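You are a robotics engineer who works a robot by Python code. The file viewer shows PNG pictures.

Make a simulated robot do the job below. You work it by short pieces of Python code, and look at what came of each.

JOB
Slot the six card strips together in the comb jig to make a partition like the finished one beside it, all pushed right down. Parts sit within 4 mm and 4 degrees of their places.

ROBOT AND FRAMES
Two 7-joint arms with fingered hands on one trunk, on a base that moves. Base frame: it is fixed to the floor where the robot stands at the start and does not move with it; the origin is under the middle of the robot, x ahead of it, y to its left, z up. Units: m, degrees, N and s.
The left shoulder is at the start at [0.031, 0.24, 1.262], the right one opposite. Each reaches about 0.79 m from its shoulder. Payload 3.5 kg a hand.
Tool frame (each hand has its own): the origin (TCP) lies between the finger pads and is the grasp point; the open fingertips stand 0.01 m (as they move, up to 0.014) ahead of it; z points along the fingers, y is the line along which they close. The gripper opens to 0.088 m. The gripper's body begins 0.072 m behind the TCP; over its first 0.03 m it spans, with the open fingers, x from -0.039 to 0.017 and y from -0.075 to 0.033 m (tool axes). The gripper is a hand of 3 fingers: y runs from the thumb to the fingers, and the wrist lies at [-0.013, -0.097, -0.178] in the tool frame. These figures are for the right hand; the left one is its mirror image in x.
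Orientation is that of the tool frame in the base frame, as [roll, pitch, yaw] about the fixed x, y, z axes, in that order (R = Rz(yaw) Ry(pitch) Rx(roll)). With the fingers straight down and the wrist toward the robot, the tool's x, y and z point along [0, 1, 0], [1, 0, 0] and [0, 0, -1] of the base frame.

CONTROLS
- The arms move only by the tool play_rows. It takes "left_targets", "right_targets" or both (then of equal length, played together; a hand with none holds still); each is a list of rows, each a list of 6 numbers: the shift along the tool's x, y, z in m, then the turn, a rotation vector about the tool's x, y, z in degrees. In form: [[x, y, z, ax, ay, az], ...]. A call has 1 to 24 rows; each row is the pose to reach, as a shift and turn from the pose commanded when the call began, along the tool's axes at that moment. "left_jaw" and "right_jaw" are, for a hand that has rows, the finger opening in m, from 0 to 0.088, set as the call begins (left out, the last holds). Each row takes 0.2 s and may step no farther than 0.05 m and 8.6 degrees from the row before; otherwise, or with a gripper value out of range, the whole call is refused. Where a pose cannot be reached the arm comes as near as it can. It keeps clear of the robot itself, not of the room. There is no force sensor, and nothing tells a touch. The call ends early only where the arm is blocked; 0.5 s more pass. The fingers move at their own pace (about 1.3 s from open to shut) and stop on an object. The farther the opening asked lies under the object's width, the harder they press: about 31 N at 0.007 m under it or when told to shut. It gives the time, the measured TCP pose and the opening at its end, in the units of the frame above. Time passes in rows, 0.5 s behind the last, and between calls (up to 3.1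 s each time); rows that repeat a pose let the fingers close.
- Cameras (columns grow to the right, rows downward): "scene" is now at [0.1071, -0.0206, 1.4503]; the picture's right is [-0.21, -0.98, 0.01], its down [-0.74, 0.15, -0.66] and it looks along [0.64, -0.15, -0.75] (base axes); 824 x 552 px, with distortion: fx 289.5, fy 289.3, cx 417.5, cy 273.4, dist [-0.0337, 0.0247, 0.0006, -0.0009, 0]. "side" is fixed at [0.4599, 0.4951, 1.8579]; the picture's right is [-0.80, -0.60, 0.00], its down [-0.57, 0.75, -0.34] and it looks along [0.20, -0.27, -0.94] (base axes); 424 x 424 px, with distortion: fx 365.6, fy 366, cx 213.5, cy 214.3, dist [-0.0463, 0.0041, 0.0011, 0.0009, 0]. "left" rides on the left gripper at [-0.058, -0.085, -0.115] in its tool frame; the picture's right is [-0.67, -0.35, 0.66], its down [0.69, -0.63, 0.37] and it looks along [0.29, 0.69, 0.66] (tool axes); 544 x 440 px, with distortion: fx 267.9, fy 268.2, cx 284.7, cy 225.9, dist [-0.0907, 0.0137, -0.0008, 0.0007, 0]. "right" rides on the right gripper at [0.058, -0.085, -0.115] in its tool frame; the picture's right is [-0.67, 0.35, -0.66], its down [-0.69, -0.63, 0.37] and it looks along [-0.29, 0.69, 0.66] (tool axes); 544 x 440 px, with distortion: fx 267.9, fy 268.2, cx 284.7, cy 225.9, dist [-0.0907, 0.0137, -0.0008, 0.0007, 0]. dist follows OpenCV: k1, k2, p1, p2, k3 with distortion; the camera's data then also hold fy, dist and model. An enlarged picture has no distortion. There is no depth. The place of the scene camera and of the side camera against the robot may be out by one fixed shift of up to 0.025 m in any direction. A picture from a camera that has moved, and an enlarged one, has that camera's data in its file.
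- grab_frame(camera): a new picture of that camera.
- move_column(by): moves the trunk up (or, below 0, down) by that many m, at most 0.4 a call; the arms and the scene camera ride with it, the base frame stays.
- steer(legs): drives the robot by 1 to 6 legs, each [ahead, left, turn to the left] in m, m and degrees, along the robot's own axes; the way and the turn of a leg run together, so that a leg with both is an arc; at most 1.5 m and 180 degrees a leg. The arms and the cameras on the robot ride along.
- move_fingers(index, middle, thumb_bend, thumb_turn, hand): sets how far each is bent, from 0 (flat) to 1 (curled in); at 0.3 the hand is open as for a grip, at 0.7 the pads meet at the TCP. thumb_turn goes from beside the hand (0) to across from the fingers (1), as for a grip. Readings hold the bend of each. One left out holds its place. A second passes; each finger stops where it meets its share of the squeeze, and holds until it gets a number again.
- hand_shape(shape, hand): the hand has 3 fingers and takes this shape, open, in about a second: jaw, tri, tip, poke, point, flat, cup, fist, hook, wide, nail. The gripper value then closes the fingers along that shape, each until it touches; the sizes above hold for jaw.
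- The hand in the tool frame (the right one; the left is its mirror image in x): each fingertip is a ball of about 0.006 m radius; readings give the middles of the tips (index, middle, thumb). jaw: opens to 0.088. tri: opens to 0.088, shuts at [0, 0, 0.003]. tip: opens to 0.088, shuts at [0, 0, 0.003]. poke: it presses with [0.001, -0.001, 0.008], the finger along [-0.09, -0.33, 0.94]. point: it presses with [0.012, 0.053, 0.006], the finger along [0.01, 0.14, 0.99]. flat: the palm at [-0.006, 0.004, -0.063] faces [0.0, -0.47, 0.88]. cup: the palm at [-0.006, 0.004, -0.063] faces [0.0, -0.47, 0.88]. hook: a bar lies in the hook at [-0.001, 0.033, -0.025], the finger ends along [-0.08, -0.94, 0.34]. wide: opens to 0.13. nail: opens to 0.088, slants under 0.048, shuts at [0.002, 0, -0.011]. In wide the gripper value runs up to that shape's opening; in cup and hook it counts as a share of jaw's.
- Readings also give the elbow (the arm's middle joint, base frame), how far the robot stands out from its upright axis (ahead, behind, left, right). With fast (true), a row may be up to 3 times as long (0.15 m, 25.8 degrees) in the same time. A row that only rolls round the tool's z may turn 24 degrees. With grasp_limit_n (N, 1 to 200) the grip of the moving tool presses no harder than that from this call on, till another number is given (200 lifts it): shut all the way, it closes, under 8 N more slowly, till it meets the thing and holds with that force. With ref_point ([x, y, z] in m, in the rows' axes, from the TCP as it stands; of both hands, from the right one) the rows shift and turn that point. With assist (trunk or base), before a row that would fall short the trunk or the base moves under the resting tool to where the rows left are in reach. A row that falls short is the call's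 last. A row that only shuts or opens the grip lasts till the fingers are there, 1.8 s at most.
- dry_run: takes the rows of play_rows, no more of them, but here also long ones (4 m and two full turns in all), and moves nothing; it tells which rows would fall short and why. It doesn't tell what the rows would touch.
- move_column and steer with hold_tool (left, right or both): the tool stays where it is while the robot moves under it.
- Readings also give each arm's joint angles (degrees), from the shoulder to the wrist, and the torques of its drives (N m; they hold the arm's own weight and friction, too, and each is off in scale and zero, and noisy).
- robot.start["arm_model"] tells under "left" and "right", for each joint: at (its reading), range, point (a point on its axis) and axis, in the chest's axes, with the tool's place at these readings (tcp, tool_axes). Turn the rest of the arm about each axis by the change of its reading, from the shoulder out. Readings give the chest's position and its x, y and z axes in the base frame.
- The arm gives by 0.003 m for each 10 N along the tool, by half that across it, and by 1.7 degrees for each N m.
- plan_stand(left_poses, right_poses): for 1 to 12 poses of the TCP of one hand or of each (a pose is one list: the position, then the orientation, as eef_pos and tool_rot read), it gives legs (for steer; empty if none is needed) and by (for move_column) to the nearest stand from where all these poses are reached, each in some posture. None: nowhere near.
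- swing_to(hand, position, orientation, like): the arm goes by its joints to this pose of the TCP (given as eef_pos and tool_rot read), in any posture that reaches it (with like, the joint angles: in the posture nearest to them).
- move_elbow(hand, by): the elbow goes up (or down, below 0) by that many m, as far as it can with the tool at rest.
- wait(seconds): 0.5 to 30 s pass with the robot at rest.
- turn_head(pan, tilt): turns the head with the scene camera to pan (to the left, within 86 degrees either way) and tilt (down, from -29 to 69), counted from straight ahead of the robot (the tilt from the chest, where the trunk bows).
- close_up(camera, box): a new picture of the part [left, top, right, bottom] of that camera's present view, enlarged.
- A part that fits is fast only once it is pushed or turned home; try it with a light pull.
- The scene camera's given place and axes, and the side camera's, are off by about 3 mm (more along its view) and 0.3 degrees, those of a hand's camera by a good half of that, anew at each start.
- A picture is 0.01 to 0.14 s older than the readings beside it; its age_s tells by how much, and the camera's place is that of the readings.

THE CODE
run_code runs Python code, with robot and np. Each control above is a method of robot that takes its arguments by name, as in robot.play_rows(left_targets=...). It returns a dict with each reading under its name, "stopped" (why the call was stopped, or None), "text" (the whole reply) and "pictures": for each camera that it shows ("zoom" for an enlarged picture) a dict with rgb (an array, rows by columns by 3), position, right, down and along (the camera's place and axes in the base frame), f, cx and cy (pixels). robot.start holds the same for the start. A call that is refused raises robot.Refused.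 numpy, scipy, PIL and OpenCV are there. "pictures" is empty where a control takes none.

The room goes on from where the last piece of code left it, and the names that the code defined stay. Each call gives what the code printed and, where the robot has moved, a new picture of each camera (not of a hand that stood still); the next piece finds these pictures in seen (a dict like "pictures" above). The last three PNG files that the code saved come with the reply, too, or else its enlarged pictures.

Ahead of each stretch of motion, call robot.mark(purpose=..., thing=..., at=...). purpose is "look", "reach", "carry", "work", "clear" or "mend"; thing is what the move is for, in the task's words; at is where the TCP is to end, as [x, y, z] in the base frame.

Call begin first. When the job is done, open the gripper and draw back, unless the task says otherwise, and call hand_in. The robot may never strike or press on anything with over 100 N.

Request:
begin()

```text
The code runs in /workdir/runs/start0.
time: 0.0
left_eef_pos: [0.4474, 0.1973, 1.0407]
left_tool_rot: [-179.9, 0.0, 90.1]
left_gripper_width: 0.0878
left_shape: jaw
left_bend: [0.3, 0.3, 0.3, 0.97]
left_fingertips: [[-0.0049, 0.0487, 0.0013], [0.0091, 0.0504, 0.0036], [0.0001, -0.0506, 0.0007]]
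left_joint angles: [26.3, -5.7, 5.5, 124.8, 47.2, -141.8, 52.6]
left_joint torques: [8.9, -0.03, -0.79, 2.71, -0.1, 0.01, 0.04]
left_elbow: [0.168, 0.1989, 0.9949]
right_eef_pos: [0.4513, -0.1591, 1.0389]
right_tool_rot: [-179.8, 0.0, 90.1]
right_gripper_width: 0.0874
right_shape: jaw
right_bend: [0.3, 0.3, 0.3, 0.97]
right_fingertips: [[0.0056, 0.049, 0.0019], [-0.0095, 0.0494, 0.0037], [-0.0004, -0.0503, 0.0008]]
right_joint angles: [26.6, -7.7, -0.6, 123.0, 42.2, -140.0, 55.9]
right_joint torques: [8.19, -0.89, -1.04, 3.59, -0.02, 0.24, 0.13]
right_elbow: [0.1729, -0.1865, 0.9963]
trunk travel left (down, up): [-0.336, 0.118]
robot x, y, heading: [0.0003, -0.0024, 0.1]
stands out: [0.515, 0.23, 0.306, 0.307]
chest position: [-0.0148, -0.0005, 1.2621]
chest axes: [[0.9992, 0.0, -0.0408], [0.0, 1.0, -0.0001], [0.0408, 0.0001, 0.9992]]
head pan, tilt: [-12.3, 46.4]
at 0 s; pictures: scene, right, left, side
```

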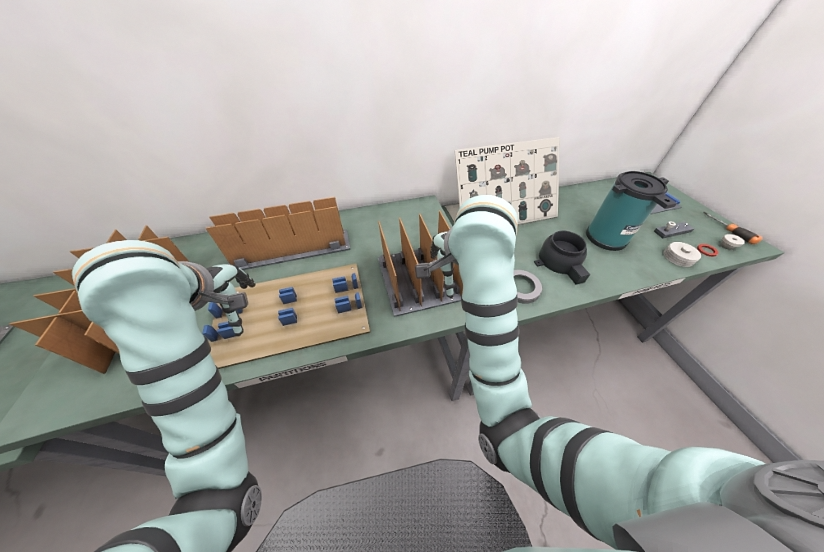

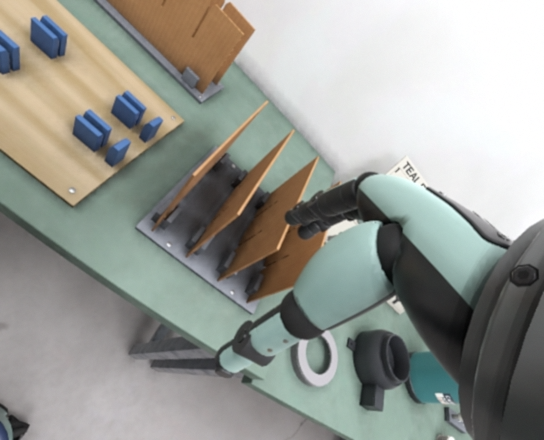

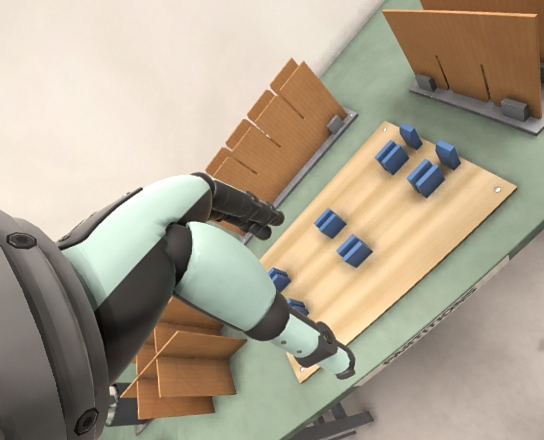

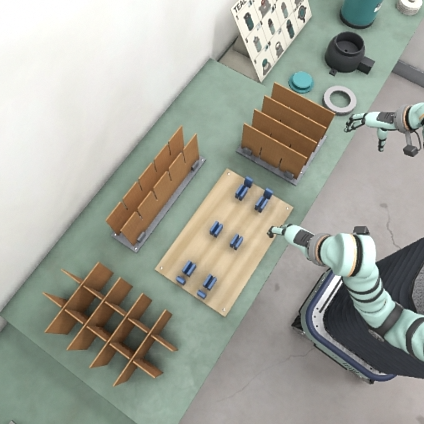

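```python
import pickle, os
from PIL import Image
print(robot.start.keys())
print(robot.start['arm_model'])
for k,v in robot.start['pictures'].items():
    print(k,{a:(b if a!='rgb' else b.shape) for a,b in v.items()})
Z={}
def cu(name,cam,box):
    r=robot.close_up(camera=cam,box=box)
    p=r['pictures']['zoom']; Z[name]=p
    Image.fromarray(p['rgb']).save(name+'.png')
    print(name,{a:(b if a!='rgb' else b.shape) for a,b in p.items()})
    return p
cu('s_jig','side',[150,160,305,320])
cu('s_long','side',[95,115,220,260])
cu('s_short','side',[225,70,345,195])
```

```text
dict_keys(['stopped', 'text', 'time', 'left_eef_pos', 'left_tool_rot', 'left_gripper_width', 'left_shape', 'left_bend', 'left_fingertips', 'left_joint angles', 'left_joint torques', 'left_elbow', 'right_eef_pos', 'right_tool_rot', 'right_gripper_width', 'right_shape', 'right_bend', 'right_fingertips', 'right_joint angles', 'right_joint torques', 'right_elbow', 'trunk travel left (down, up)', 'robot x, y, heading', 'stands out', 'chest position', 'chest axes', 'head pan, tilt', 'pictures', 'arm_model'])
{'left': {'at': [26.28, -5.7, 5.54, 124.83, 47.19, -141.76, 52.61], 'range': [[-66.0, 170.0], [-23.0, 147.0], [-147.0, 147.0], [2.0, 144.0], [-164.0, 164.0], [-164.0, 164.0], [-172.0, 172.0]], 'point': [[0.0375, 0.1729, 0.0011], [0.0464, 0.2397, 0.0031], [0.0834, 0.2282, -0.0785], [0.196, 0.2003, -0.2568], [0.2675, 0.2007, -0.1929], [0.3669, 0.2092, -0.0261], [0.4018, 0.2092, -0.0686]], 'axis': [[0.0006, -0.9553, -0.2956], [0.8958, -0.1309, 0.4247], [-0.4097, 0.1273, 0.9033], [-0.085, -0.9912, 0.1012], [-0.5115, -0.0437, -0.8581], [-0.8491, -0.5259, -0.0499], [-0.6344, -0.0001, 0.773]], 'slides': [False, False, False, False, False, False, False], 'tcp': [0.4711, 0.1966, -0.1997], 'tool_axes': [[-0.0001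, 1.0, 0.0001], [0.9991, 0.0001, 0.0415], [0.0415, 0.0001, -0.9991]]}, 'right': {'at': [26.62, -7.71, -0.63, 122.97, 42.15, -139.98, 55.85], 'range': [[-66.0, 170.0], [-23.0, 147.0], [-147.0, 147.0], [2.0, 144.0], [-164.0, 164.0], [-164.0, 164.0], [-172.0, 172.0]], 'point': [[0.0375, -0.1731, 0.0011], [0.0465, -0.2399, 0.0031], [0.0833, -0.2252, -0.078], [0.1951, -0.1868, -0.2549], [0.267, -0.1777, -0.1922], [0.3692, -0.1716, -0.0269], [0.4041, -0.1716, -0.0694]], 'axis': [[-0.0006, -0.9554, 0.2954], [-0.8932, -0.1324, -0.4297], [0.4081, 0.1627, -0.8983], [0.1987, -0.9762, -0.0865], [0.5254, 0.0316, 0.8503], [0.8711, -0.4864, 0.068], [0.6343, -0.0004, -0.7731]], 'slides': [False, False, False, False, False, False, False], 'tcp': [0.4733, -0.159, -0.2006], 'tool_axes': [[0.0004, 1.0, -0.0002], [0.9992, -0.0004, 0.0413], [0.0413, -0.0003, -0.9991]]}}
scene {'position': array([ 0.1071, -0.0206,  1.4503]), 'right': array([-0.2131, -0.977 ,  0.0088]), 'down': array([-0.7351,  0.1544, -0.6601]), 'along': array([ 0.6436, -0.1471, -0.7511]), 'f': 289.5, 'cx': 417.5, 'cy': 273.4, 'fy': 289.3, 'dist': array([-0.0337,  0.0247,  0.0006, -0.0009,  0.    ]), 'model': 'radial', 'age_s': 0.105, 'rgb': (552, 824, 3)}
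right {'position': array([ 0.3661, -0.1022,  1.1536]), 'right': array([ 0.3492, -0.6692,  0.6559]), 'down': array([-0.6288, -0.6864, -0.3654]), 'along': array([ 0.6947, -0.2849, -0.6604]), 'f': 267.9, 'cx': 284.7, 'cy': 225.9, 'fy': 268.2, 'dist': array([-0.0907,  0.0137, -0.0008,  0.0007,  0.    ]), 'model': 'radial', 'age_s': 0.083, 'rgb': (440, 544, 3)}
left {'position': array([0.3645, 0.1385, 1.1551]), 'right': array([-0.3498, -0.6705, -0.6543]), 'down': array([-0.6303,  0.6851, -0.3651]), 'along': array([ 0.6931,  0.2846, -0.6623]), 'f': 267.9, 'cx': 284.7, 'cy': 225.9, 'fy': 268.2, 'dist': array([-0.0907,  0.0137, -0.0008,  0.0007,  0.    ]), 'model': 'radial', 'age_s': 0.089, 'rgb': (440, 544, 3)}
side {'position': array([0.4599, 0.4951, 1.8579]), 'right': array([-0.7982, -0.6024,  0.    ]), 'down': array([-0.5672,  0.7515, -0.3369]), 'along': array([ 0.203 , -0.2689, -0.9415]), 'f': 365.6, 'cx': 213.5, 'cy': 214.3, 'fy': 366.0, 'dist': array([-0.0463,  0.0041,  0.0011,  0.0009,  0.    ]), 'model': 'radial', 'age_s': 0.096, 'rgb': (424, 424, 3)}
s_jig {'position': array([0.4599, 0.4951, 1.8579]), 'right': array([-0.7982, -0.6024,  0.    ]), 'down': array([-0.5672,  0.7515, -0.3369]), 'along': array([ 0.203 , -0.2689, -0.9415]), 'f': 965.2, 'cx': 174.7, 'cy': 143.8, 'age_s': 0.096, 'rgb': (424, 424, 3)}
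s_long {'position': array([0.4599, 0.4951, 1.8579]), 'right': array([-0.7982, -0.6024,  0.    ]), 'down': array([-0.5672,  0.7515, -0.3369]), 'along': array([ 0.203 , -0.2689, -0.9415]), 'f': 1060.6, 'cx': 376.1, 'cy': 290.8, 'age_s': 0.096, 'rgb': (424, 424, 3)}
s_short {'position': array([0.4599, 0.4951, 1.8579]), 'right': array([-0.7982, -0.6024,  0.    ]), 'down': array([-0.5672,  0.7515, -0.3369]), 'along': array([ 0.203 , -0.2689, -0.9415]), 'f': 1220.9, 'cx': -29.7, 'cy': 488.2, 'age_s': 0.096, 'rgb': (424, 424, 3)}
at 0 s; pictures: s_jig.png, s_long.png, s_short.png
```

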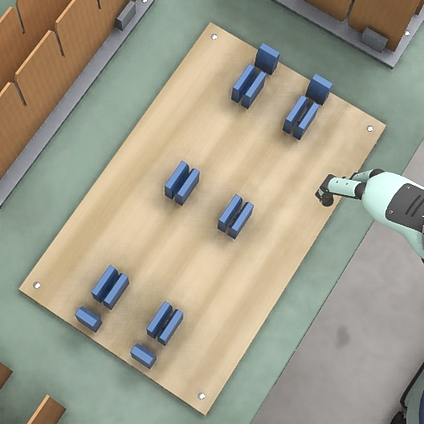

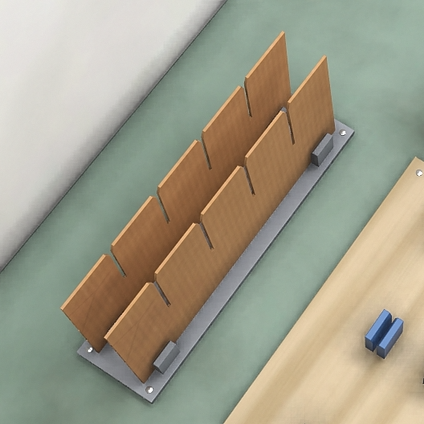

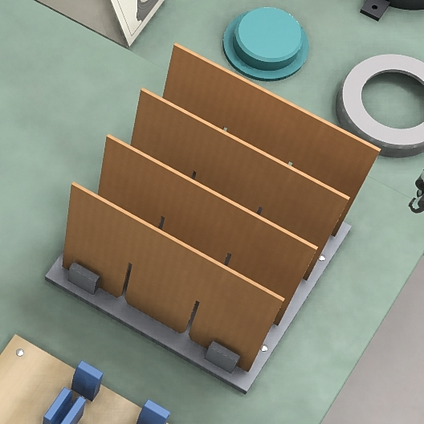

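```python
cu('s_fin','side',[35,250,185,400])
cu('h_long','scene',[195,185,365,285])
cu('h_jig','scene',[190,255,380,375])
```

```text
s_fin {'position': array([0.4599, 0.4951, 1.8579]), 'right': array([-0.7982, -0.6024,  0.    ]), 'down': array([-0.5672,  0.7515, -0.3369]), 'along': array([ 0.203 , -0.2689, -0.9415]), 'f': 1004.3, 'cx': 502.1, 'cy': -97.5, 'age_s': 0.096, 'rgb': (424, 424, 3)}
h_long {'position': array([ 0.1071, -0.0206,  1.4503]), 'right': array([-0.2131, -0.977 ,  0.0088]), 'down': array([-0.7351,  0.1544, -0.6601]), 'along': array([ 0.6436, -0.1471, -0.7511]), 'f': 1386.1, 'cx': 1075.6, 'cy': 461.2, 'age_s': 0.105, 'rgb': (549, 824, 3)}
h_jig {'position': array([ 0.1071, -0.0206,  1.4503]), 'right': array([-0.2131, -0.977 ,  0.0088]), 'down': array([-0.7351,  0.1544, -0.6601]), 'along': array([ 0.6436, -0.1471, -0.7511]), 'f': 1241.1, 'cx': 984.6, 'cy': 95.0, 'age_s': 0.105, 'rgb': (549, 824, 3)}
at 0 s; pictures: s_fin.png, h_long.png, h_jig.png
```

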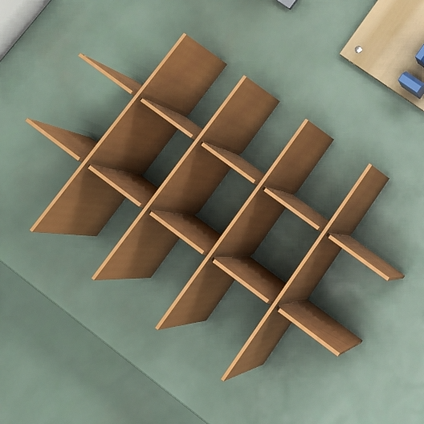

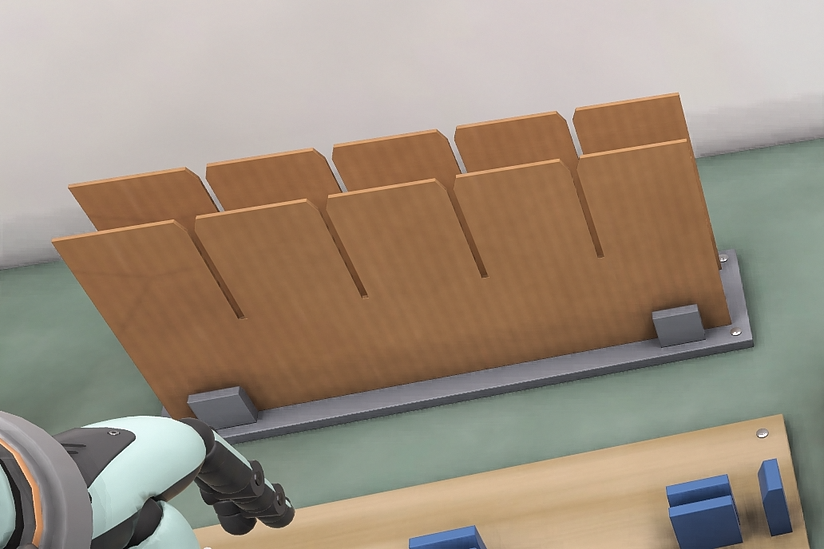

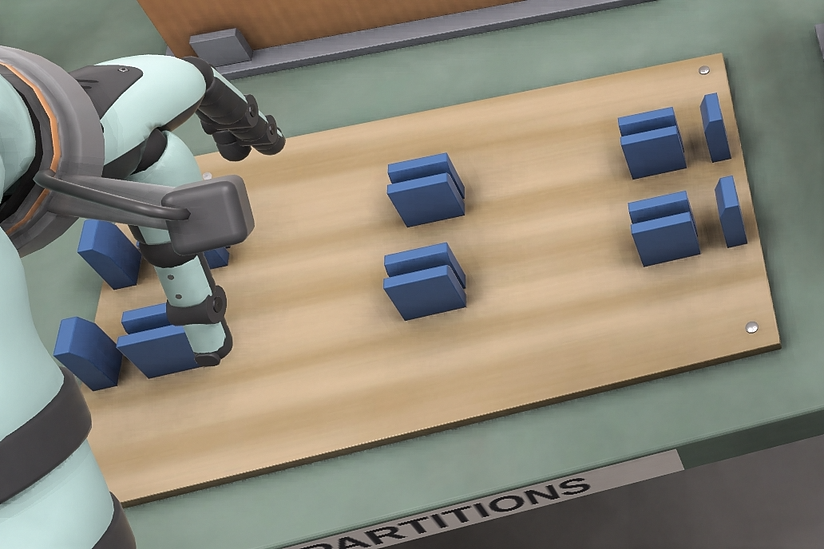

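```python
cu('h_short','scene',[365,200,485,325])
cu('l_jig','left',[250,110,520,390])
cu('l_short','left',[375,0,544,140])
```

```text
h_short {'position': array([ 0.1071, -0.0206,  1.4503]), 'right': array([-0.2131, -0.977 ,  0.0088]), 'down': array([-0.7351,  0.1544, -0.6601]), 'along': array([ 0.6436, -0.1471, -0.7511]), 'f': 1266.7, 'cx': 378.8, 'cy': 322.9, 'age_s': 0.105, 'rgb': (549, 824, 3)}
l_jig {'position': array([0.3645, 0.1385, 1.1551]), 'right': array([-0.3498, -0.6705, -0.6543]), 'down': array([-0.6303,  0.6851, -0.3651]), 'along': array([ 0.6931,  0.2846, -0.6623]), 'f': 383.2, 'cx': 110.8, 'cy': 180.2, 'age_s': 0.089, 'rgb': (442, 544, 3)}
l_short {'position': array([0.3645, 0.1385, 1.1551]), 'right': array([-0.3498, -0.6705, -0.6543]), 'down': array([-0.6303,  0.6851, -0.3651]), 'along': array([ 0.6931,  0.2846, -0.6623]), 'f': 691.3, 'cx': -230.4, 'cy': 667.1, 'age_s': 0.089, 'rgb': (442, 544, 3)}
at 0 s; pictures: h_short.png, l_jig.png, l_short.png
```

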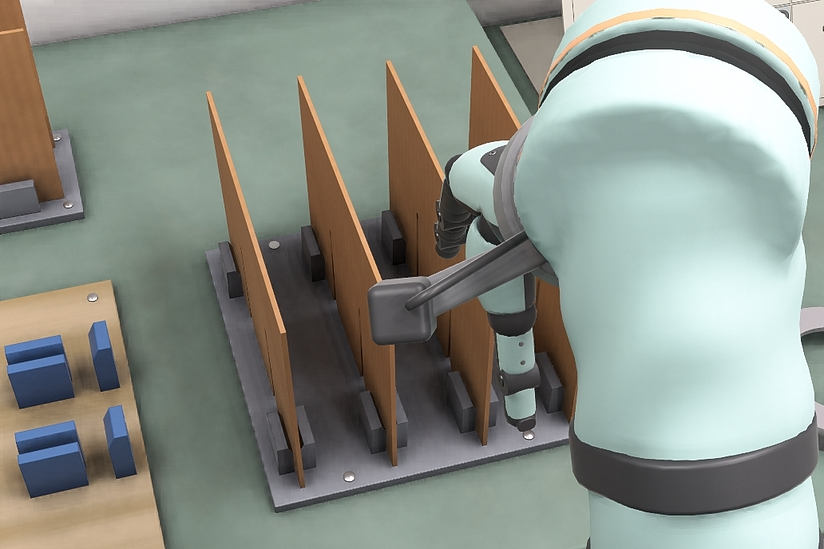

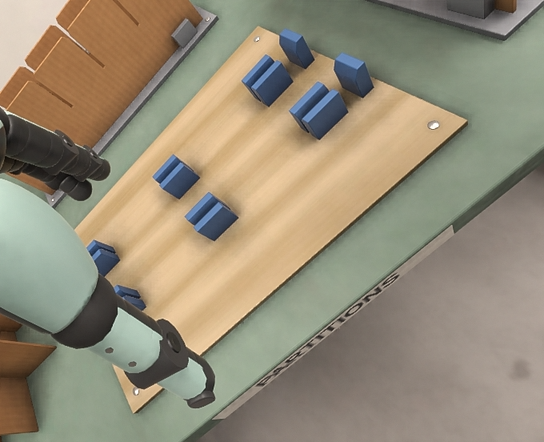

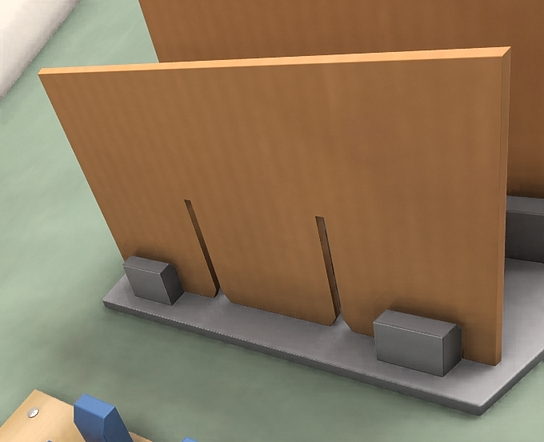

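```python
import cv2
from scipy.spatial.transform import Rotation as Rot
from scipy.optimize import least_squares
np.set_printoptions(precision=4,suppress=True,linewidth=150)
def Rm(p):
    M=np.array([p['right'],p['down'],p['along']]).T
    U,_,Vt=np.linalg.svd(M); return U@Vt
def nrm(p,u,v):
    if 'dist' in p:
        K=np.array([[p['f'],0,p['cx']],[0,p.get('fy',p['f']),p['cy']],[0,0,1.]])
        x=cv2.undistortPointsIter(np.array([[[u,v]]],float),K,np.array(p['dist'],float),None,None,(3,50,1e-9))[0,0]
        return np.array([x[0],x[1],1.])
    return np.array([(u-p['cx'])/p['f'],(v-p['cy'])/p['f'],1.])
def ray(p,u,v):
    d=Rm(p)@nrm(p,u,v); return np.array(p['position'],float),d/np.linalg.norm(d)
def proj(p,X):
    X=np.atleast_2d(X); c=(X-p['position'])@Rm(p); x=c[:,0]/c[:,2]; y=c[:,1]/c[:,2]
    if 'dist' in p:
        k1,k2,p1,p2,k3=p['dist']; r=x*x+y*y; s=1+k1*r+k2*r*r+k3*r**3
        x,y=x*s+2*p1*x*y+p2*(r+2*x*x), y*s+p1*(r+2*y*y)+2*p2*x*y
    return np.c_[p['cx']+p['f']*x,p['cy']+p.get('fy',p['f'])*y]
def tri(obs):
    A=np.zeros((3,3));b=np.zeros(3);rs=[]
    for p,u,v in obs:
        if isinstance(p,str):p=Z[p]
        o,d=ray(p,u,v);M=np.eye(3)-np.outer(d,d);A+=M;b+=M@o;rs.append((o,M))
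    X=np.linalg.solve(A,b)
    return X,np.array([np.linalg.norm(M@(X-o)) for o,M in rs])*1000
def onz(p,u,v,z):
    if isinstance(p,str):p=Z[p]
    o,d=ray(p,u,v);return o+d*(z-o[2])/d[2]
for k,v in robot.start['pictures'].items(): Z['0'+k]=v
print('FR',tri([('l_jig',257.5,39),('0right',174,118)]))
print('NR',tri([('l_jig',433.5,125),('0right',72,190)]))
print('FR',tri([('s_jig',214,37),('h_jig',704,70.5)]))
print('NR',tri([('s_jig',370,128.5),('h_jig',752,327.5)]))
print('FR',tri([('l_jig',257.5,39),('0right',174,118),('s_jig',214,37),('h_jig',704,70.5)]))
print('NR',tri([('l_jig',433.5,125),('0right',72,190),('s_jig',370,128.5),('h_jig',752,327.5)]))
print('short top far',tri([('l_short',40,71),('0right',266,102)]),tri([('s_short',73,184),('h_short',209,92)]))
print('short top near',tri([('l_short',507,48),('0right',190,177)]),tri([('s_short',283,299),('h_short',283,332)]))
print('long',tri([('s_long',326,56),('h_long',686,140)]),tri([('s_long',106,338),('h_long',53,240)]))
print('long',tri([('s_long',283,32),('h_long',679,94)]),tri([('s_long',63,307),('h_long',69,186)]))
```

```text
FR (array([0.7432, 0.0312, 0.7838]), array([0.7673, 0.7673]))
NR (array([0.5208, 0.0177, 0.7848]), array([0.2054, 0.2054]))
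FR (array([0.7388, 0.0453, 0.7851]), array([3.349, 3.349]))
NR (array([0.5196, 0.0307, 0.784 ]), array([2.8826, 2.8826]))
FR (array([0.7424, 0.0379, 0.782 ]), array([6.7635, 6.8225, 9.3102, 5.5545]))
NR (array([0.5216, 0.0239, 0.7804]), array([7.2671, 4.8842, 7.8638, 5.5223]))
short top far (array([ 0.7615, -0.067 ,  0.9359]), array([1.221, 1.221])) (array([ 0.7602, -0.054 ,  0.9353]), array([3.5732, 3.5732]))
short top near (array([ 0.5483, -0.0805,  0.937 ]), array([2.2126, 2.2126])) (array([ 0.551 , -0.0678,  0.9345]), array([2.5259, 2.5259]))
long (array([0.8511, 0.0598, 0.9364]), array([2.9708, 2.9708])) (array([0.8294, 0.4141, 0.9352]), array([2.5542, 2.5542]))
long (array([0.904 , 0.063 , 0.9349]), array([3.1825, 3.1825])) (array([0.8798, 0.4163, 0.9364]), array([1.7503, 1.7503]))
at 0 s; pictures: none, as the robot has not moved
```

```python
cu('l_blk','left',[370,115,470,200])
cu('r_blk','right',[65,85,170,170])
cu('h_blk','scene',[290,255,390,325])
```

```text
l_blk {'position': array([0.3645, 0.1385, 1.1551]), 'right': array([-0.3498, -0.6705, -0.6543]), 'down': array([-0.6303,  0.6851, -0.3651]), 'along': array([ 0.6931,  0.2846, -0.6623]), 'f': 1296.6, 'cx': -412.0, 'cy': 567.9, 'age_s': 0.089, 'rgb': (442, 544, 3)}
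r_blk {'position': array([ 0.3661, -0.1022,  1.1536]), 'right': array([ 0.3492, -0.6692,  0.6559]), 'down': array([-0.6288, -0.6864, -0.3654]), 'along': array([ 0.6947, -0.2849, -0.6604]), 'f': 1181.8, 'cx': 1061.2, 'cy': 685.5, 'age_s': 0.083, 'rgb': (442, 544, 3)}
h_blk {'position': array([ 0.1071, -0.0206,  1.4503]), 'right': array([-0.2131, -0.977 ,  0.0088]), 'down': array([-0.7351,  0.1544, -0.6601]), 'along': array([ 0.6436, -0.1471, -0.7511]), 'f': 2257.8, 'cx': 1018.7, 'cy': 144.5, 'age_s': 0.105, 'rgb': (549, 824, 3)}
at 0 s; pictures: l_blk.png, r_blk.png, h_blk.png
```

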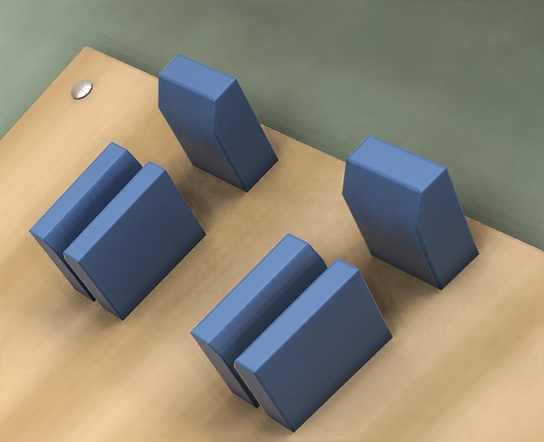

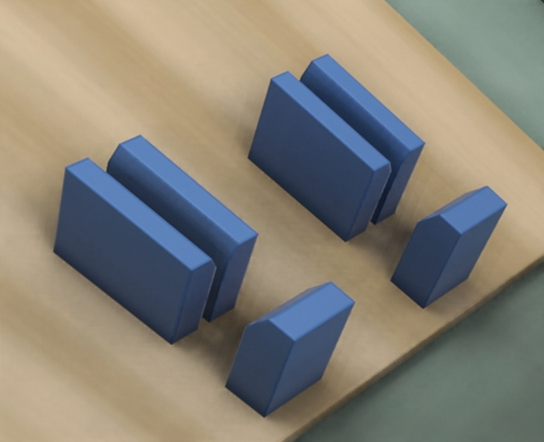

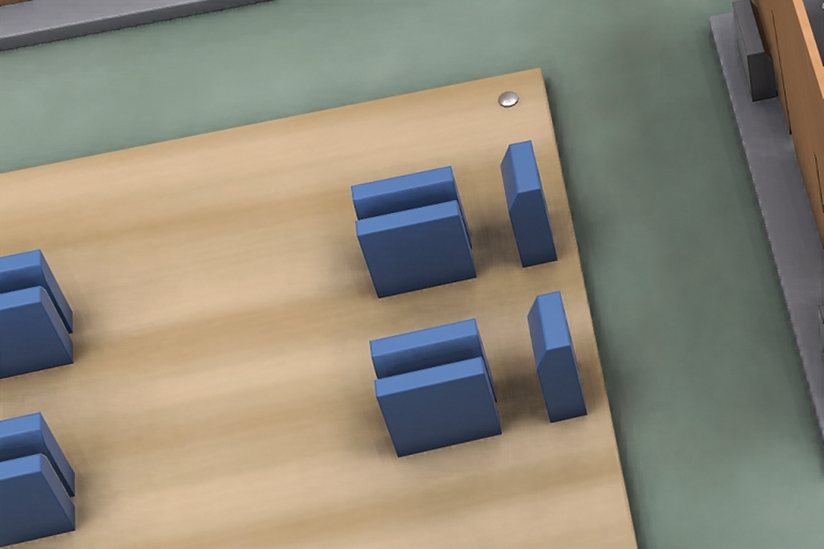

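```python
pts={
'n_near_TL':[('l_blk',250,372),('r_blk',66,167)],
'n_near_TR':[('l_blk',358,268),('r_blk',193,271)],
'n_near_BL':[('l_blk',294,431),('r_blk',54,251)],
'n_near_BR':[('l_blk',392,337),('r_blk',173,343)],
'n_near_TL_in':[('l_blk',238,361),('r_blk',87,159)],
'n_near_TR_in':[('l_blk',340,260),('r_blk',212,262)],
'n_far_TL_in':[('l_blk',204,340),('r_blk',121,143)],
'n_far_TR_in':[('l_blk',306,242),('r_blk',239,242)],
'n_far_TL':[('l_blk',191,331),('r_blk',140,136)],
'n_far_TR':[('l_blk',289,234),('r_blk',258,235)],
'f_near_TL':[('l_blk',76,266),('r_blk',271,78)],
'f_near_TR':[('l_blk',163,168),('r_blk',374,172)],
'f_near_BL':[('l_blk',123,320),('r_blk',248,157)],
'f_near_BR':[('l_blk',206,235),('r_blk',346,241)],
'f_far_TR':[('l_blk',114,142),('r_blk',424,144)],
'stop_n_top_near_in':[('l_blk',421,192),('r_blk',269,318)],
'stop_n_top_near_out':[('l_blk',447,168),('r_blk',293,340)],
'stop_n_top_far_out':[('l_blk',370,136),('r_blk',354,303)],
'stop_n_bot_near_in':[('l_blk',442,290),('r_blk',226,387)],
'stop_n_bot_near_out':[('l_blk',479,254),('r_blk',265,416)],
'stop_n_ch':[('l_blk',419,226),('r_blk',246,325)],
}
a=np.radians(3.5);Rj=Rot.from_euler('z',a).as_matrix()
for k,o in pts.items():
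    X,e=tri(o);print(k,X,e,(Rj.T@(X-[0.6,0.06,0.784]))*1000)
print(robot.plan_stand(left_poses=[[0.89,0.24,0.93,180,0,93],[0.89,0.24,1.0,180,0,93],[0.59,0.21,0.92,180,0,93],[0.66,0.21,0.92,180,0,93]]))
print(robot.plan_stand(right_poses=[[0.89,0.24,0.93,180,0,93],[0.89,0.24,1.0,180,0,93],[0.59,0.21,0.92,180,0,93],[0.66,0.21,0.92,180,0,93]]))
```

```text
n_near_TL [0.5806 0.0813 0.8208] [0.4399 0.4399] [-18.0966  22.419   36.7609]
n_near_TR [0.5823 0.0445 0.8211] [0.2362 0.2362] [-18.5902 -14.3563  37.1428]
n_near_BL [0.5798 0.0807 0.7845] [0.0313 0.0313] [-18.912   21.9129   0.4805]
n_near_BR [0.5825 0.0448 0.7841] [0.3029 0.3029] [-18.3736 -14.0828   0.0773]
n_near_TL_in [0.5858 0.0809 0.8214] [0.005 0.005] [-12.8461  21.7555  37.4476]
n_near_TR_in [0.5888 0.0449 0.8203] [0.0497 0.0497] [-12.0577 -14.3589  36.3492]
n_far_TL_in [0.5976 0.082  0.8218] [0.6079 0.6079] [-1.0753 22.0741 37.8106]
n_far_TR_in [0.5991 0.0461 0.8221] [0.2054 0.2054] [ -1.7933 -13.784   38.1281]
n_far_TL [0.6033 0.0821 0.8217] [0.3035 0.3035] [ 4.682  21.8265 37.6573]
n_far_TR [0.606  0.0463 0.8208] [0.0259 0.0259] [  5.171  -14.0289  36.8446]
f_near_TL [0.6534 0.0866 0.8196] [0.2394 0.2394] [54.8815 23.3282 35.5702]
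f_near_TR [0.6549 0.0495 0.8211] [0.6294 0.6294] [ 54.1748 -13.8146  37.1084]
f_near_BL [0.6523 0.0856 0.7844] [0.1234 0.1234] [53.8101 22.3698  0.3681]
f_near_BR [0.6548 0.0496 0.7842] [0.2909 0.2909] [ 54.0934 -13.7086   0.1555]
f_far_TR [0.6775 0.0508 0.8217] [0.0442 0.0442] [ 76.7974 -13.8918  37.7026]
stop_n_top_near_in [0.5833 0.0227 0.8269] [0.0569 0.0569] [-18.9354 -36.2487  42.9325]
stop_n_top_near_out [0.5833 0.0147 0.827 ] [0.0389 0.0389] [-19.4114 -44.1796  42.9526]
stop_n_top_far_out [0.6077 0.0161 0.8261] [0.137 0.137] [  5.0578 -44.2524  42.1375]
stop_n_bot_near_in [0.5834 0.0273 0.7838] [0.1724 0.1724] [-18.5611 -31.6096  -0.2378]
stop_n_bot_near_out [0.5841 0.0146 0.7844] [0.3375 0.3375] [-18.6168 -44.3678   0.393 ]
stop_n_ch [0.582  0.0271 0.8182] [0.2915 0.2915] [-19.9585 -31.7843  34.1598]
{'stopped': None, 'text': 'legs: [[0.225, -0.075, 0.0], [0.0, 0.0, -30.0]]\nby: 0.0', 'legs': [[0.225, -0.075, 0.0], [0.0, 0.0, -30.0]], 'by': 0.0, 'pictures': {}}
{'stopped': None, 'text': 'legs: [[0.3, 0.075, 0.0], [0.0, 0.0, 30.0]]\nby: -0.2', 'legs': [[0.3, 0.075, 0.0], [0.0, 0.0, 30.0]], 'by': -0.2, 'pictures': {}}
at 0 s; pictures: scene, side
```

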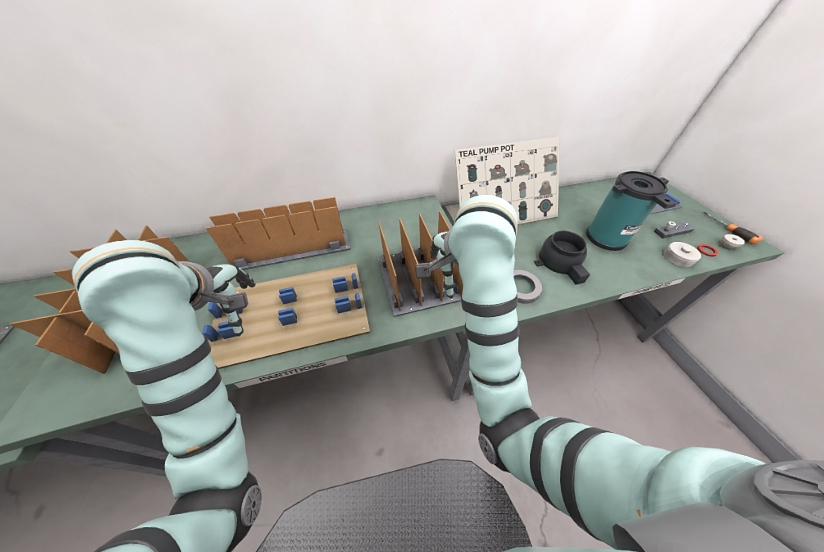

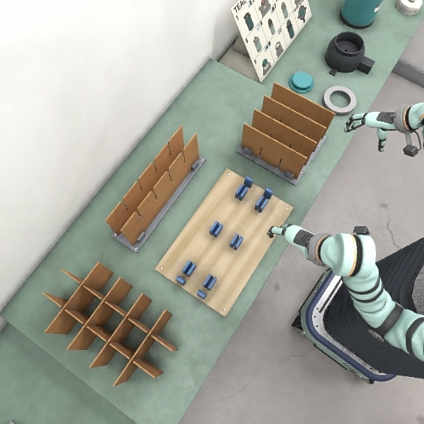

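```python
from scipy.ndimage import map_coordinates, gaussian_filter, gaussian_filter1d
SZ={'scene':(824,552),'side':(424,424),'left':(544,440),'right':(544,440)}
def zoom(cam,box):
    p=robot.close_up(camera=cam,box=[int(round(b)) for b in box])['pictures']['zoom'];p['cam']=cam;return p
def zoom_at(cam,base,X,mag=5.5):
    W,H=SZ[cam];u,v=proj(base,X)[0];w=W/mag;h=H/mag
    if not(0<u<W and 0<v<H):return None
    l=np.clip(u-w/2,0,W-w);t=np.clip(v-h/2,0,H-h)
    return zoom(cam,[l,t,l+w,t+h])
def save(p,name,s=1):
    im=p['rgb'] if isinstance(p,dict) else p
    if s!=1: im=cv2.resize(im,None,fx=s,fy=s,interpolation=cv2.INTER_CUBIC)
    Image.fromarray(im).save(name+'.png')
Z['l_slot']=zoom('left',[425,45,505,110]);save(Z['l_slot'],'l_slot',2)
Z['l_long']=zoom('left',[235,50,325,150]);save(Z['l_long'],'l_long',2)
Z['r_tip']=zoom('right',[200,160,400,390]);save(Z['r_tip'],'r_tip',2)
```

```text
at 0 s; pictures: l_slot.png, l_long.png, r_tip.png
```

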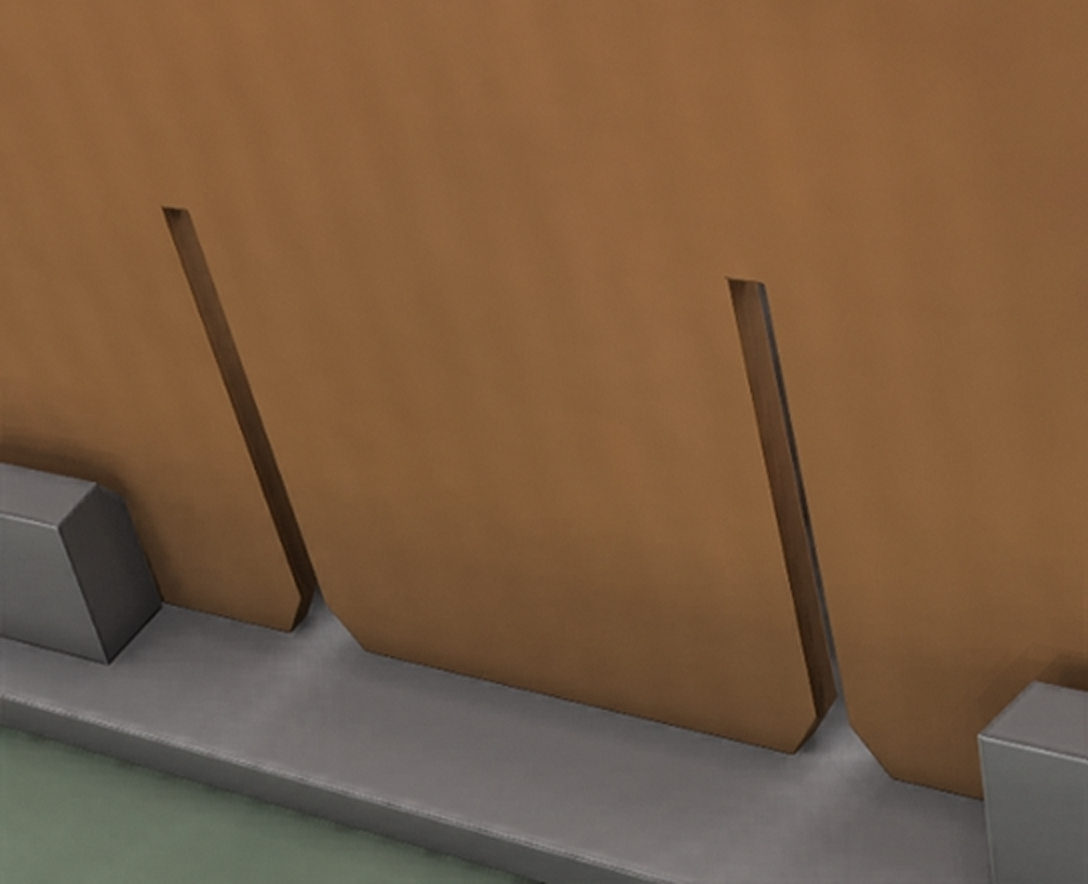

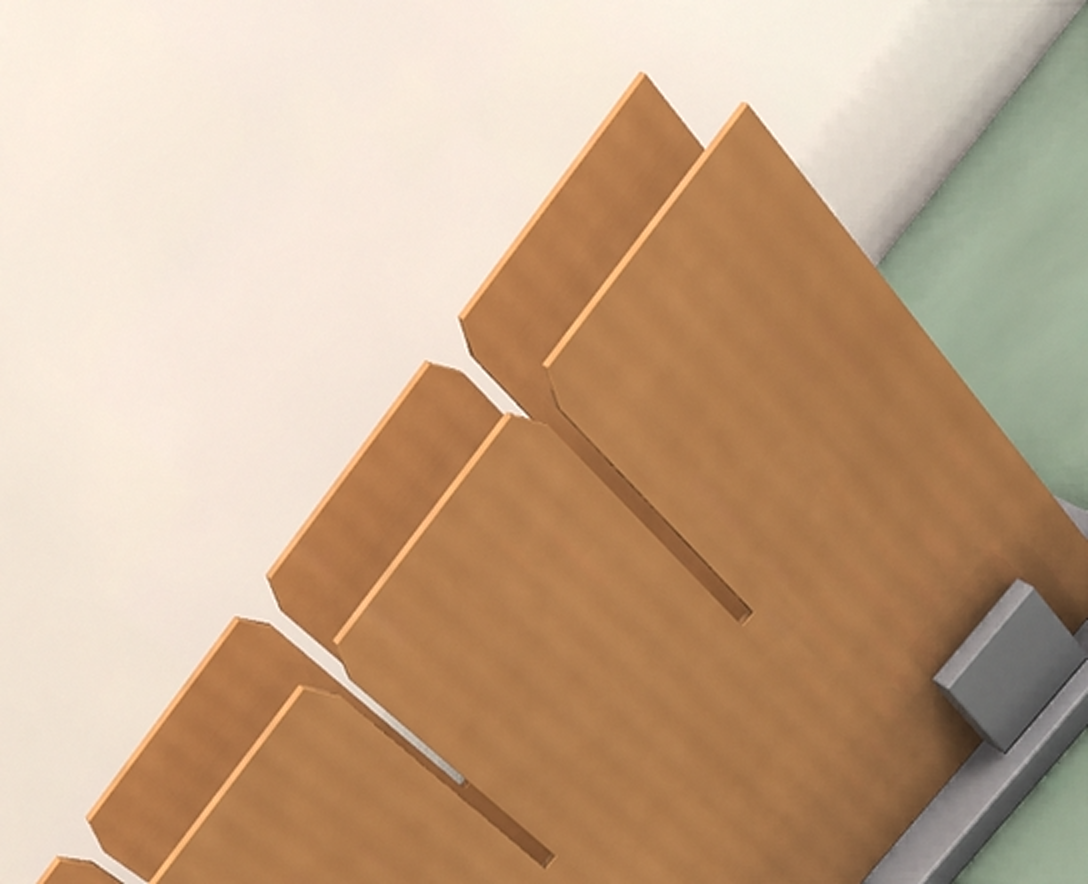

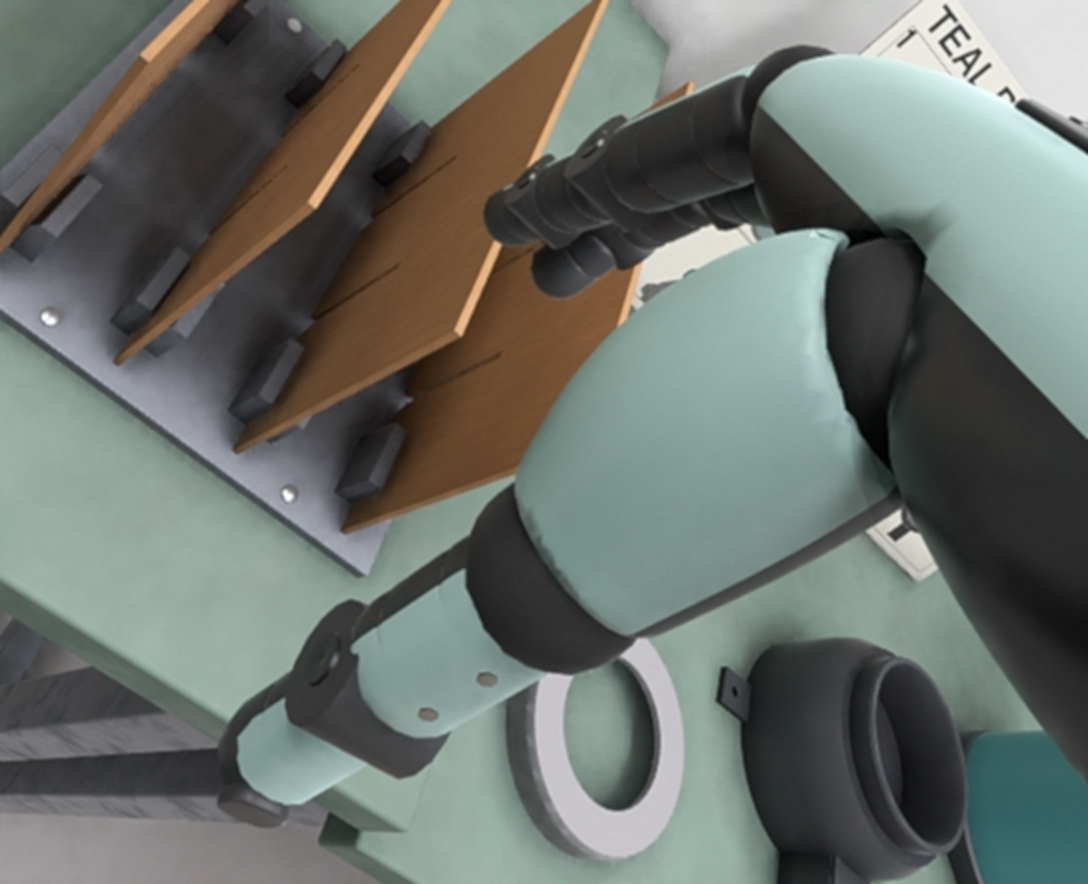

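```python
src=r'''
import numpy as np, cv2
from scipy.spatial.transform import Rotation as Rot
from scipy.optimize import least_squares
from scipy.ndimage import map_coordinates, gaussian_filter
from scipy.spatial import ConvexHull
def prism(poly,w0,w1,M,off=(0,0,0)):
    # poly: CCW 2D (a,h); extruded along w. M maps (a,h,w)->local
    poly=np.array(poly,float);n=len(poly);E=[]
    d=np.roll(poly,-1,0)-poly;nn=np.c_[d[:,1],-d[:,0]];nn/=np.linalg.norm(nn,axis=1)[:,None]
    for i in range(n):
        p,q=poly[i],poly[(i+1)%n];N=[nn[i][0],nn[i][1],0]
        E.append([[*p,w0],[*q,w0],N,[0,0,-1]]);E.append([[*p,w1],[*q,w1],N,[0,0,1]])
        E.append([[*p,w0],[*p,w1],N,[nn[i-1][0],nn[i-1][1],0]])
    E=np.array(E,float)@np.array(M,float).T;E[:,:2]+=off
    return E
def boxv(x0,x1,y0,y1,z0,z1): return np.array([[x,y,z] for x in(x0,x1) for y in(y0,y1) for z in(z0,z1)])
def strip_geo(D,long,occ=False):
    # local: x along, y normal, z up; origin top centre
    L=D['LL'] if long else D['LS'];H=D['H'];t=D['t'];p=D['p'];w=D['ws']/2;cw=D['cw'];ch=D['ch'];sd=D['sd']
    cs=[-1.5*p,-.5*p,.5*p,1.5*p] if long else [-.5*p,.5*p]
    if long:
        poly=[(-L/2,-H),(L/2,-H),(L/2,0)]
        for c in cs[::-1]: poly+=[(c+w+cw,0),(c+w,-ch),(c+w,-sd),(c-w,-sd),(c-w,-ch),(c-w-cw,0)]
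        poly+=[(-L/2,0)]
    else:
        poly=[(-L/2,-H)]
        for c in cs: poly+=[(c-w-cw,-H),(c-w,-H+ch),(c-w,-H+sd),(c+w,-H+sd),(c+w,-H+ch),(c+w+cw,-H)]
        poly+=[(L/2,-H),(L/2,0),(-L/2,0)]
    if not occ: return prism(poly,-t/2,t/2,[[1,0,0],[0,0,1],[0,1,0]])
    parts=[boxv(-L/2,L/2,-t/2,t/2,-H,-sd) if long else boxv(-L/2,L/2,-t/2,t/2,-H+sd,0)]
    b=[-L/2]+cs+[L/2]
    for i in range(len(b)-1):
        l=i>0;r=i<len(b)-2;x0=b[i]+w*l;x1=b[i+1]-w*r
        z0,z1,z2=(-sd,-ch,0) if long else(-H+sd,-H+ch,-H)
        pp=[(x0,z0),(x1,z0),(x0,z1),(x1,z1),(x0+cw*l,z2),(x1-cw*r,z2)]
        parts.append(np.array([[x,y,z] for x,z in pp for y in(-t/2,t/2)]))
    return parts
def jig_geo(D,occ=False):
    p=D['p'];Es=[]
    for u in(-p/2,p/2):
        for v in(-D['vb'],0,D['vb']):
            for s in(1,-1):
                poly=[(D['wi'],0),(D['wo'],0),(D['wo'],D['hb']),(D['wt'],D['hb']),(D['wi'],D['hb']-D['hc'])]
                Es.append(prism(poly,-D['lb'],D['lb'],[[s,0,0],[0,0,1],[0,1,0]],(u,v,0)))
        for s in(1,-1):
            poly=[(D['si'],0),(D['so'],0),(D['so'],D['hs']),(D['st'],D['hs']),(D['si'],D['hs']-D['sc'])]
            Es.append(prism(poly,-D['sw'],D['sw'],[[0,0,1],[s,0,0],[0,1,0]],(u,0,0)))
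    if occ: return [e[:,0] for e in Es]
    return np.concatenate(Es)
def pose(q): return Rot.from_euler('xyz',q[3:6]).as_matrix(),np.array(q[:3],float)
def geo(name,D,occ=False):
    return jig_geo(D,occ) if name=='jig' else strip_geo(D,name[0]=='L',occ)
def Rm(p):
    if '_R' not in p:
        M=np.array([p['right'],p['down'],p['along']]).T;U,_,Vt=np.linalg.svd(M);p['_R']=U@Vt
    return p['_R']
def cam_of(p,C):
    R=Rm(p);o=np.array(p['position'],float)
    for k in p.get('keys',[p['cam']]):
        if k in C:
            c=C[k]
            if k in('left','right'): o=o+R@c[:3];R=R@Rot.from_rotvec(c[3:6]).as_matrix()
            else: o=o+c[:3];R=R@Rot.from_rotvec(c[3:6]).as_matrix()
    return R,o
def pj(p,R,o,X):
    c=(X-o)@R;z=np.maximum(c[...,2],1e-3)
    return np.stack([p['cx']+p['f']*c[...,0]/z,p['cy']+p['f']*c[...,1]/z],-1)
def hulls(O,D):
    Hs=[]
    for n,q in O.items():
        R,t=pose(q)
        for v in geo(n,D,True): Hs.append(np.unique(np.round(ConvexHull(v@R.T+t).equations,7),axis=0))
    return Hs
def occluded(X,o,Hs,m=0.0003):
    out=np.zeros(len(X),bool);d=o-X
    for h in Hs:
        a=X@h[:,:3].T+h[:,3]+m;b=d@h[:,:3].T
        with np.errstate(divide='ignore',invalid='ignore'): tt=-a/b
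        lo=np.where(b<0,tt,0).max(1).clip(0);hi=np.where(b>0,tt,1).min(1)
        out|=lo<hi
    return out
def samples(p,O,D,C,names,Hs,step=9):
    R,o=cam_of(p,C);Hh,W=p['rgb'].shape[:2];res=[]
    for n in names:
        Ro,t=pose(O[n]);E=geo(n,D)@Ro.T;E[:,:2]+=t
        A,B=E[:,0],E[:,1];v=o-(A+B)/2;v/=np.linalg.norm(v,axis=1)[:,None]
        f1=(E[:,2]*v).sum(1);f2=(E[:,3]*v).sum(1)
        a=pj(p,R,o,A);b=pj(p,R,o,B);ln=np.linalg.norm(b-a,axis=1)
        idx=[];ts=[]
        for i in np.where((np.maximum(f1,f2)>0.02)&(ln>12)&(((A-o)@R[:,2])>0.02)&(((B-o)@R[:,2])>0.02))[0]:
            k=int(min(max(1,(ln[i]-10)//step),400));tt=(np.arange(k)+.5)/k;e=5/ln[i];tt=e+tt*(1-2*e)
            idx+=[i]*k;ts+=list(tt)
        if not idx: continue
        idx=np.array(idx);ts=np.array(ts);X=A[idx]+(B-A)[idx]*ts[:,None];uv=pj(p,R,o,X)
        ok=(uv[:,0]>6)&(uv[:,0]<W-7)&(uv[:,1]>6)&(uv[:,1]<Hh-7)
        idx,X,uv=idx[ok],X[ok],uv[ok]
        if not len(idx): continue
        ok=~occluded(X,o,Hs);idx,X,uv=idx[ok],X[ok],uv[ok]
        if not len(idx): continue
        tn=(b-a)[idx]/ln[idx,None]
        res.append((n,idx,uv,tn,np.linalg.norm(X-o,axis=1),(np.minimum(f1,f2)<0)[idx]))
    return res
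def img(p):
    if '_f' not in p:
        p['_f']=gaussian_filter(p['rgb'].astype(np.float32),(0.7,0.7,0))
    return p['_f']
def measure(p,O,D,C,names,Hs,rng_mm,thr=4,minsep=3.0):
    out=[];I=img(p);S=samples(p,O,D,C,list(O),Hs,step=3)
    if not S: return out
    from scipy.spatial import cKDTree
    allu=np.concatenate([s[2] for s in S]);allt=np.concatenate([s[3] for s in S]);allid=np.concatenate([s[1]+1000*j for j,s in enumerate(S)])
    T=cKDTree(allu)
    for j,(n,idx,uv,tn,dist,sil) in enumerate(S):
        if n not in names: continue
        sel=np.arange(0,len(idx),3);idx,uv,tn,dist=idx[sel],uv[sel],tn[sel],dist[sel]
        nn=np.c_[-tn[:,1],tn[:,0]];r=np.maximum(rng_mm*1e-3*p['f']/dist,2.0)
        keep=np.ones(len(idx),bool)
        for i,l in enumerate(T.query_ball_point(uv,minsep+1.5)):
            l=np.array(l);l=l[allid[l]!=idx[i]+1000*j]
            if len(l) and (np.abs((allu[l]-uv[i])@nn[i])<minsep).any(): keep[i]=False
        idx,uv,tn,dist,nn,r=idx[keep],uv[keep],tn[keep],dist[keep],nn[keep],r[keep]
        if not len(idx): continue
        rm=min(r.max(),40)+1.5;s=np.arange(-rm,rm+.01,.5)
        P=uv[:,None,None]+nn[:,None,None]*s[None,:,None,None]+tn[:,None,None]*np.array([-3,-1.5,0,1.5,3])[None,None,:,None]
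        pr=np.stack([map_coordinates(I[...,c],[P[...,1],P[...,0]],order=1,mode='nearest').mean(2) for c in range(3)],-1)
        g=np.linalg.norm(pr[:,2:]-pr[:,:-2],axis=2);s=s[1:-1]
        pk=np.zeros_like(g,bool);pk[:,1:-1]=(g[:,1:-1]>=g[:,2:])&(g[:,1:-1]>g[:,:-2])
        sc=np.where(pk&(np.abs(s)[None]<=r[:,None])&(g>thr),np.minimum(g,25)*np.exp(-.5*(s[None]/(0.7*r[:,None]))**2),0)
        k=sc.argmax(1).clip(1,len(s)-2);ii=np.arange(len(k));ok=sc[ii,k]>0
        g0,g1,g2=g[ii,k-1],g[ii,k],g[ii,k+1];off=s[k]+.5*.5*(g0-g2)/np.minimum(g0-2*g1+g2,-1e-6)
        m=uv+nn*off[:,None]
        # colour check: one side must be the object's colour
        c1=pr[ii,(k+1-4).clip(0)];c2=pr[ii,(k+1+4).clip(0,pr.shape[1]-1)]
        if n=='jig': f=lambda c:(c[:,2]>c[:,0]*1.25)&(c[:,2]>c[:,1]*1.12)
        else: f=lambda c:(c[:,0]>c[:,2]*1.55)&(c[:,0]>c[:,1]*1.2)
        ok&=f(c1)|f(c2)
        if ok.any(): out.append((p,n,idx[ok],m[ok],dist[ok]/p['f']*1000,len(ok)))
    return out
def resid(M,O,D,C):
    G={};cams={};rs=[]
    for p,n,idx,m,sc,_ in M:
        if n not in G:
            Ro,t=pose(O[n]);G[n]=geo(n,D)[:,:2]@Ro.T+t
        if id(p) not in cams: cams[id(p)]=cam_of(p,C)
        R,o=cams[id(p)];ab=pj(p,R,o,G[n][idx]);d=ab[:,1]-ab[:,0];d/=np.linalg.norm(d,axis=1)[:,None];e=m-ab[:,0]
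        rs.append(d[:,0]*e[:,1]-d[:,1]*e[:,0])
    return rs
def fit(pics,O,D,C,free,rngs=(3,2,1,.7),names=None,verbose=True,w=0.35):
    # free: list of (dict name,key,index or None,prior mean,prior sigma)
    names=names or list(O);T={'O':O,'D':D,'C':C}
    def get(): return np.array([T[a][k] if i is None else T[a][k][i] for a,k,i,_,_ in free],float)
    def put(x):
        for v,(a,k,i,_,_) in zip(x,free):
            if i is None:T[a][k]=v
            else:T[a][k][i]=v
    x0=get();mu=np.array([x0[j] if f[3] is None else f[3] for j,f in enumerate(free)]);sg=np.array([f[4] for f in free])
    for rg in rngs:
        Hs=hulls(O,D);M=[m for p in pics for m in measure(p,O,D,C,names,Hs,rg)]
        sc=np.concatenate([m[4] for m in M]);x=get()
        def F(x): put(x);return np.concatenate(resid(M,O,D,C))
        r=F(x);J=np.stack([(F(x+np.eye(len(x))[j]*1e-5)-r)/1e-5 for j in range(len(x))],1)
        dx=np.zeros(len(x))
        for it in range(12):
            rr=r+J@dx;c=np.maximum(0.6,rg*0.3/sc);W=w**2/(1+(rr/c)**2)
            A=J.T@(J*W[:,None])+np.diag(1/sg**2);dx=-np.linalg.solve(A,J.T@(W*r)+(x-mu)/sg**2)
        r=F(x+dx)
    if verbose: print('n',len(r),'of',sum(m[5] for m in M),'med px',np.median(np.abs(r)).round(2),'med mm',np.median(np.abs(r*sc)).round(3))
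    return M,np.sqrt(np.diag(np.linalg.inv(A)))
def overlay(p,O,D,C,s=1,names=None):
    im=cv2.resize(p['rgb'],None,fx=s,fy=s,interpolation=cv2.INTER_CUBIC).copy()
    for n,idx,uv,tn,d,sil in samples(p,O,D,C,names or list(O),hulls(O,D),step=6):
        for u in (uv+.5)*s-.5: cv2.circle(im,(int(round(u[0]*16)),int(round(u[1]*16))),12,(255,255,0) if n=='jig' else (0,255,255),-1,cv2.LINE_AA,4)
    return im
'''
open('vis.py','w').write(src);exec(src)
for k,p in Z.items():
    p['cam']={'s':'side','h':'scene','l':'left','r':'right'}[k[0]] if k[0]!='0' else k[1:]
# rough shape of strips from clicks
P0=tri([('l_short',40,71),('0right',266,102)])[0];P1=tri([('l_short',507,48),('0right',190,177)])[0]
nv=np.cross(P0-P1,[0,0,1]);nv/=np.linalg.norm(nv);av=(P0-P1)/np.linalg.norm(P0-P1)
def onpl(p,u,v,P,n):
    o,d=ray(p,u,v);return o+d*((P-o)@n)/(d@n)
for uv in [(162,207),(189,210),(291,631),(300,597),(327,605),(365,650),(725,277),(764,283),(796,753),(817,718),(850,725),(893,778)]:
    X=onpl(Z['l_slot'],uv[0]/2,uv[1]/2,P0-nv*0.002,nv);print(uv,round((X-P1)@av*1000,1),round(X[2]*1000,1))
for uv in [(40,73),(503,52),(497,364)]:
    X=onpl(Z['l_short'],*uv,P0-nv*0.002,nv);print(uv,round((X-P1)@av*1000,1),round(X[2]*1000,1))
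for f,n in[((73,184),(283,299)),((107,136),(317,246)),((141,90),(349,197)),((175,45),(380,150))]:
    print(onz('s_short',*f,.936),onz('s_short',*n,.936))
print(tri([('s_jig',181,177),('h_jig',421,169)]),tri([('s_jig',235,210),('h_jig',418,262)]))
```

```text
(162, 207) 142.8 865.8
(189, 210) 138.9 865.9
(291, 631) 144.1 794.9
(300, 597) 140.6 802.1
(327, 605) 136.5 801.8
(365, 650) 132.5 794.7
(725, 277) 71.7 866.2
(764, 283) 67.6 866.1
(796, 753) 73.1 795.0
(817, 718) 69.7 802.1
(850, 725) 65.8 802.2
(893, 778) 61.5 794.8
(40, 73) 211.5 937.8
(503, 52) 1.2 939.1
(497, 364) -1.8 796.6
[ 0.7578 -0.0497  0.936 ] [ 0.5495 -0.0643  0.936 ]
[ 0.7626 -0.1089  0.936 ] [ 0.5535 -0.1258  0.936 ]
[ 0.7663 -0.1681  0.936 ] [ 0.557  -0.1847  0.936 ]
[ 0.7694 -0.2282  0.936 ] [ 0.5602 -0.2432  0.936 ]
(array([0.6563, 0.2237, 0.8205]), array([3.2991, 3.2991])) (array([0.5843, 0.2192, 0.8205]), array([2.1614, 2.1614]))
at 0 s; pictures: none, as the robot has not moved
```

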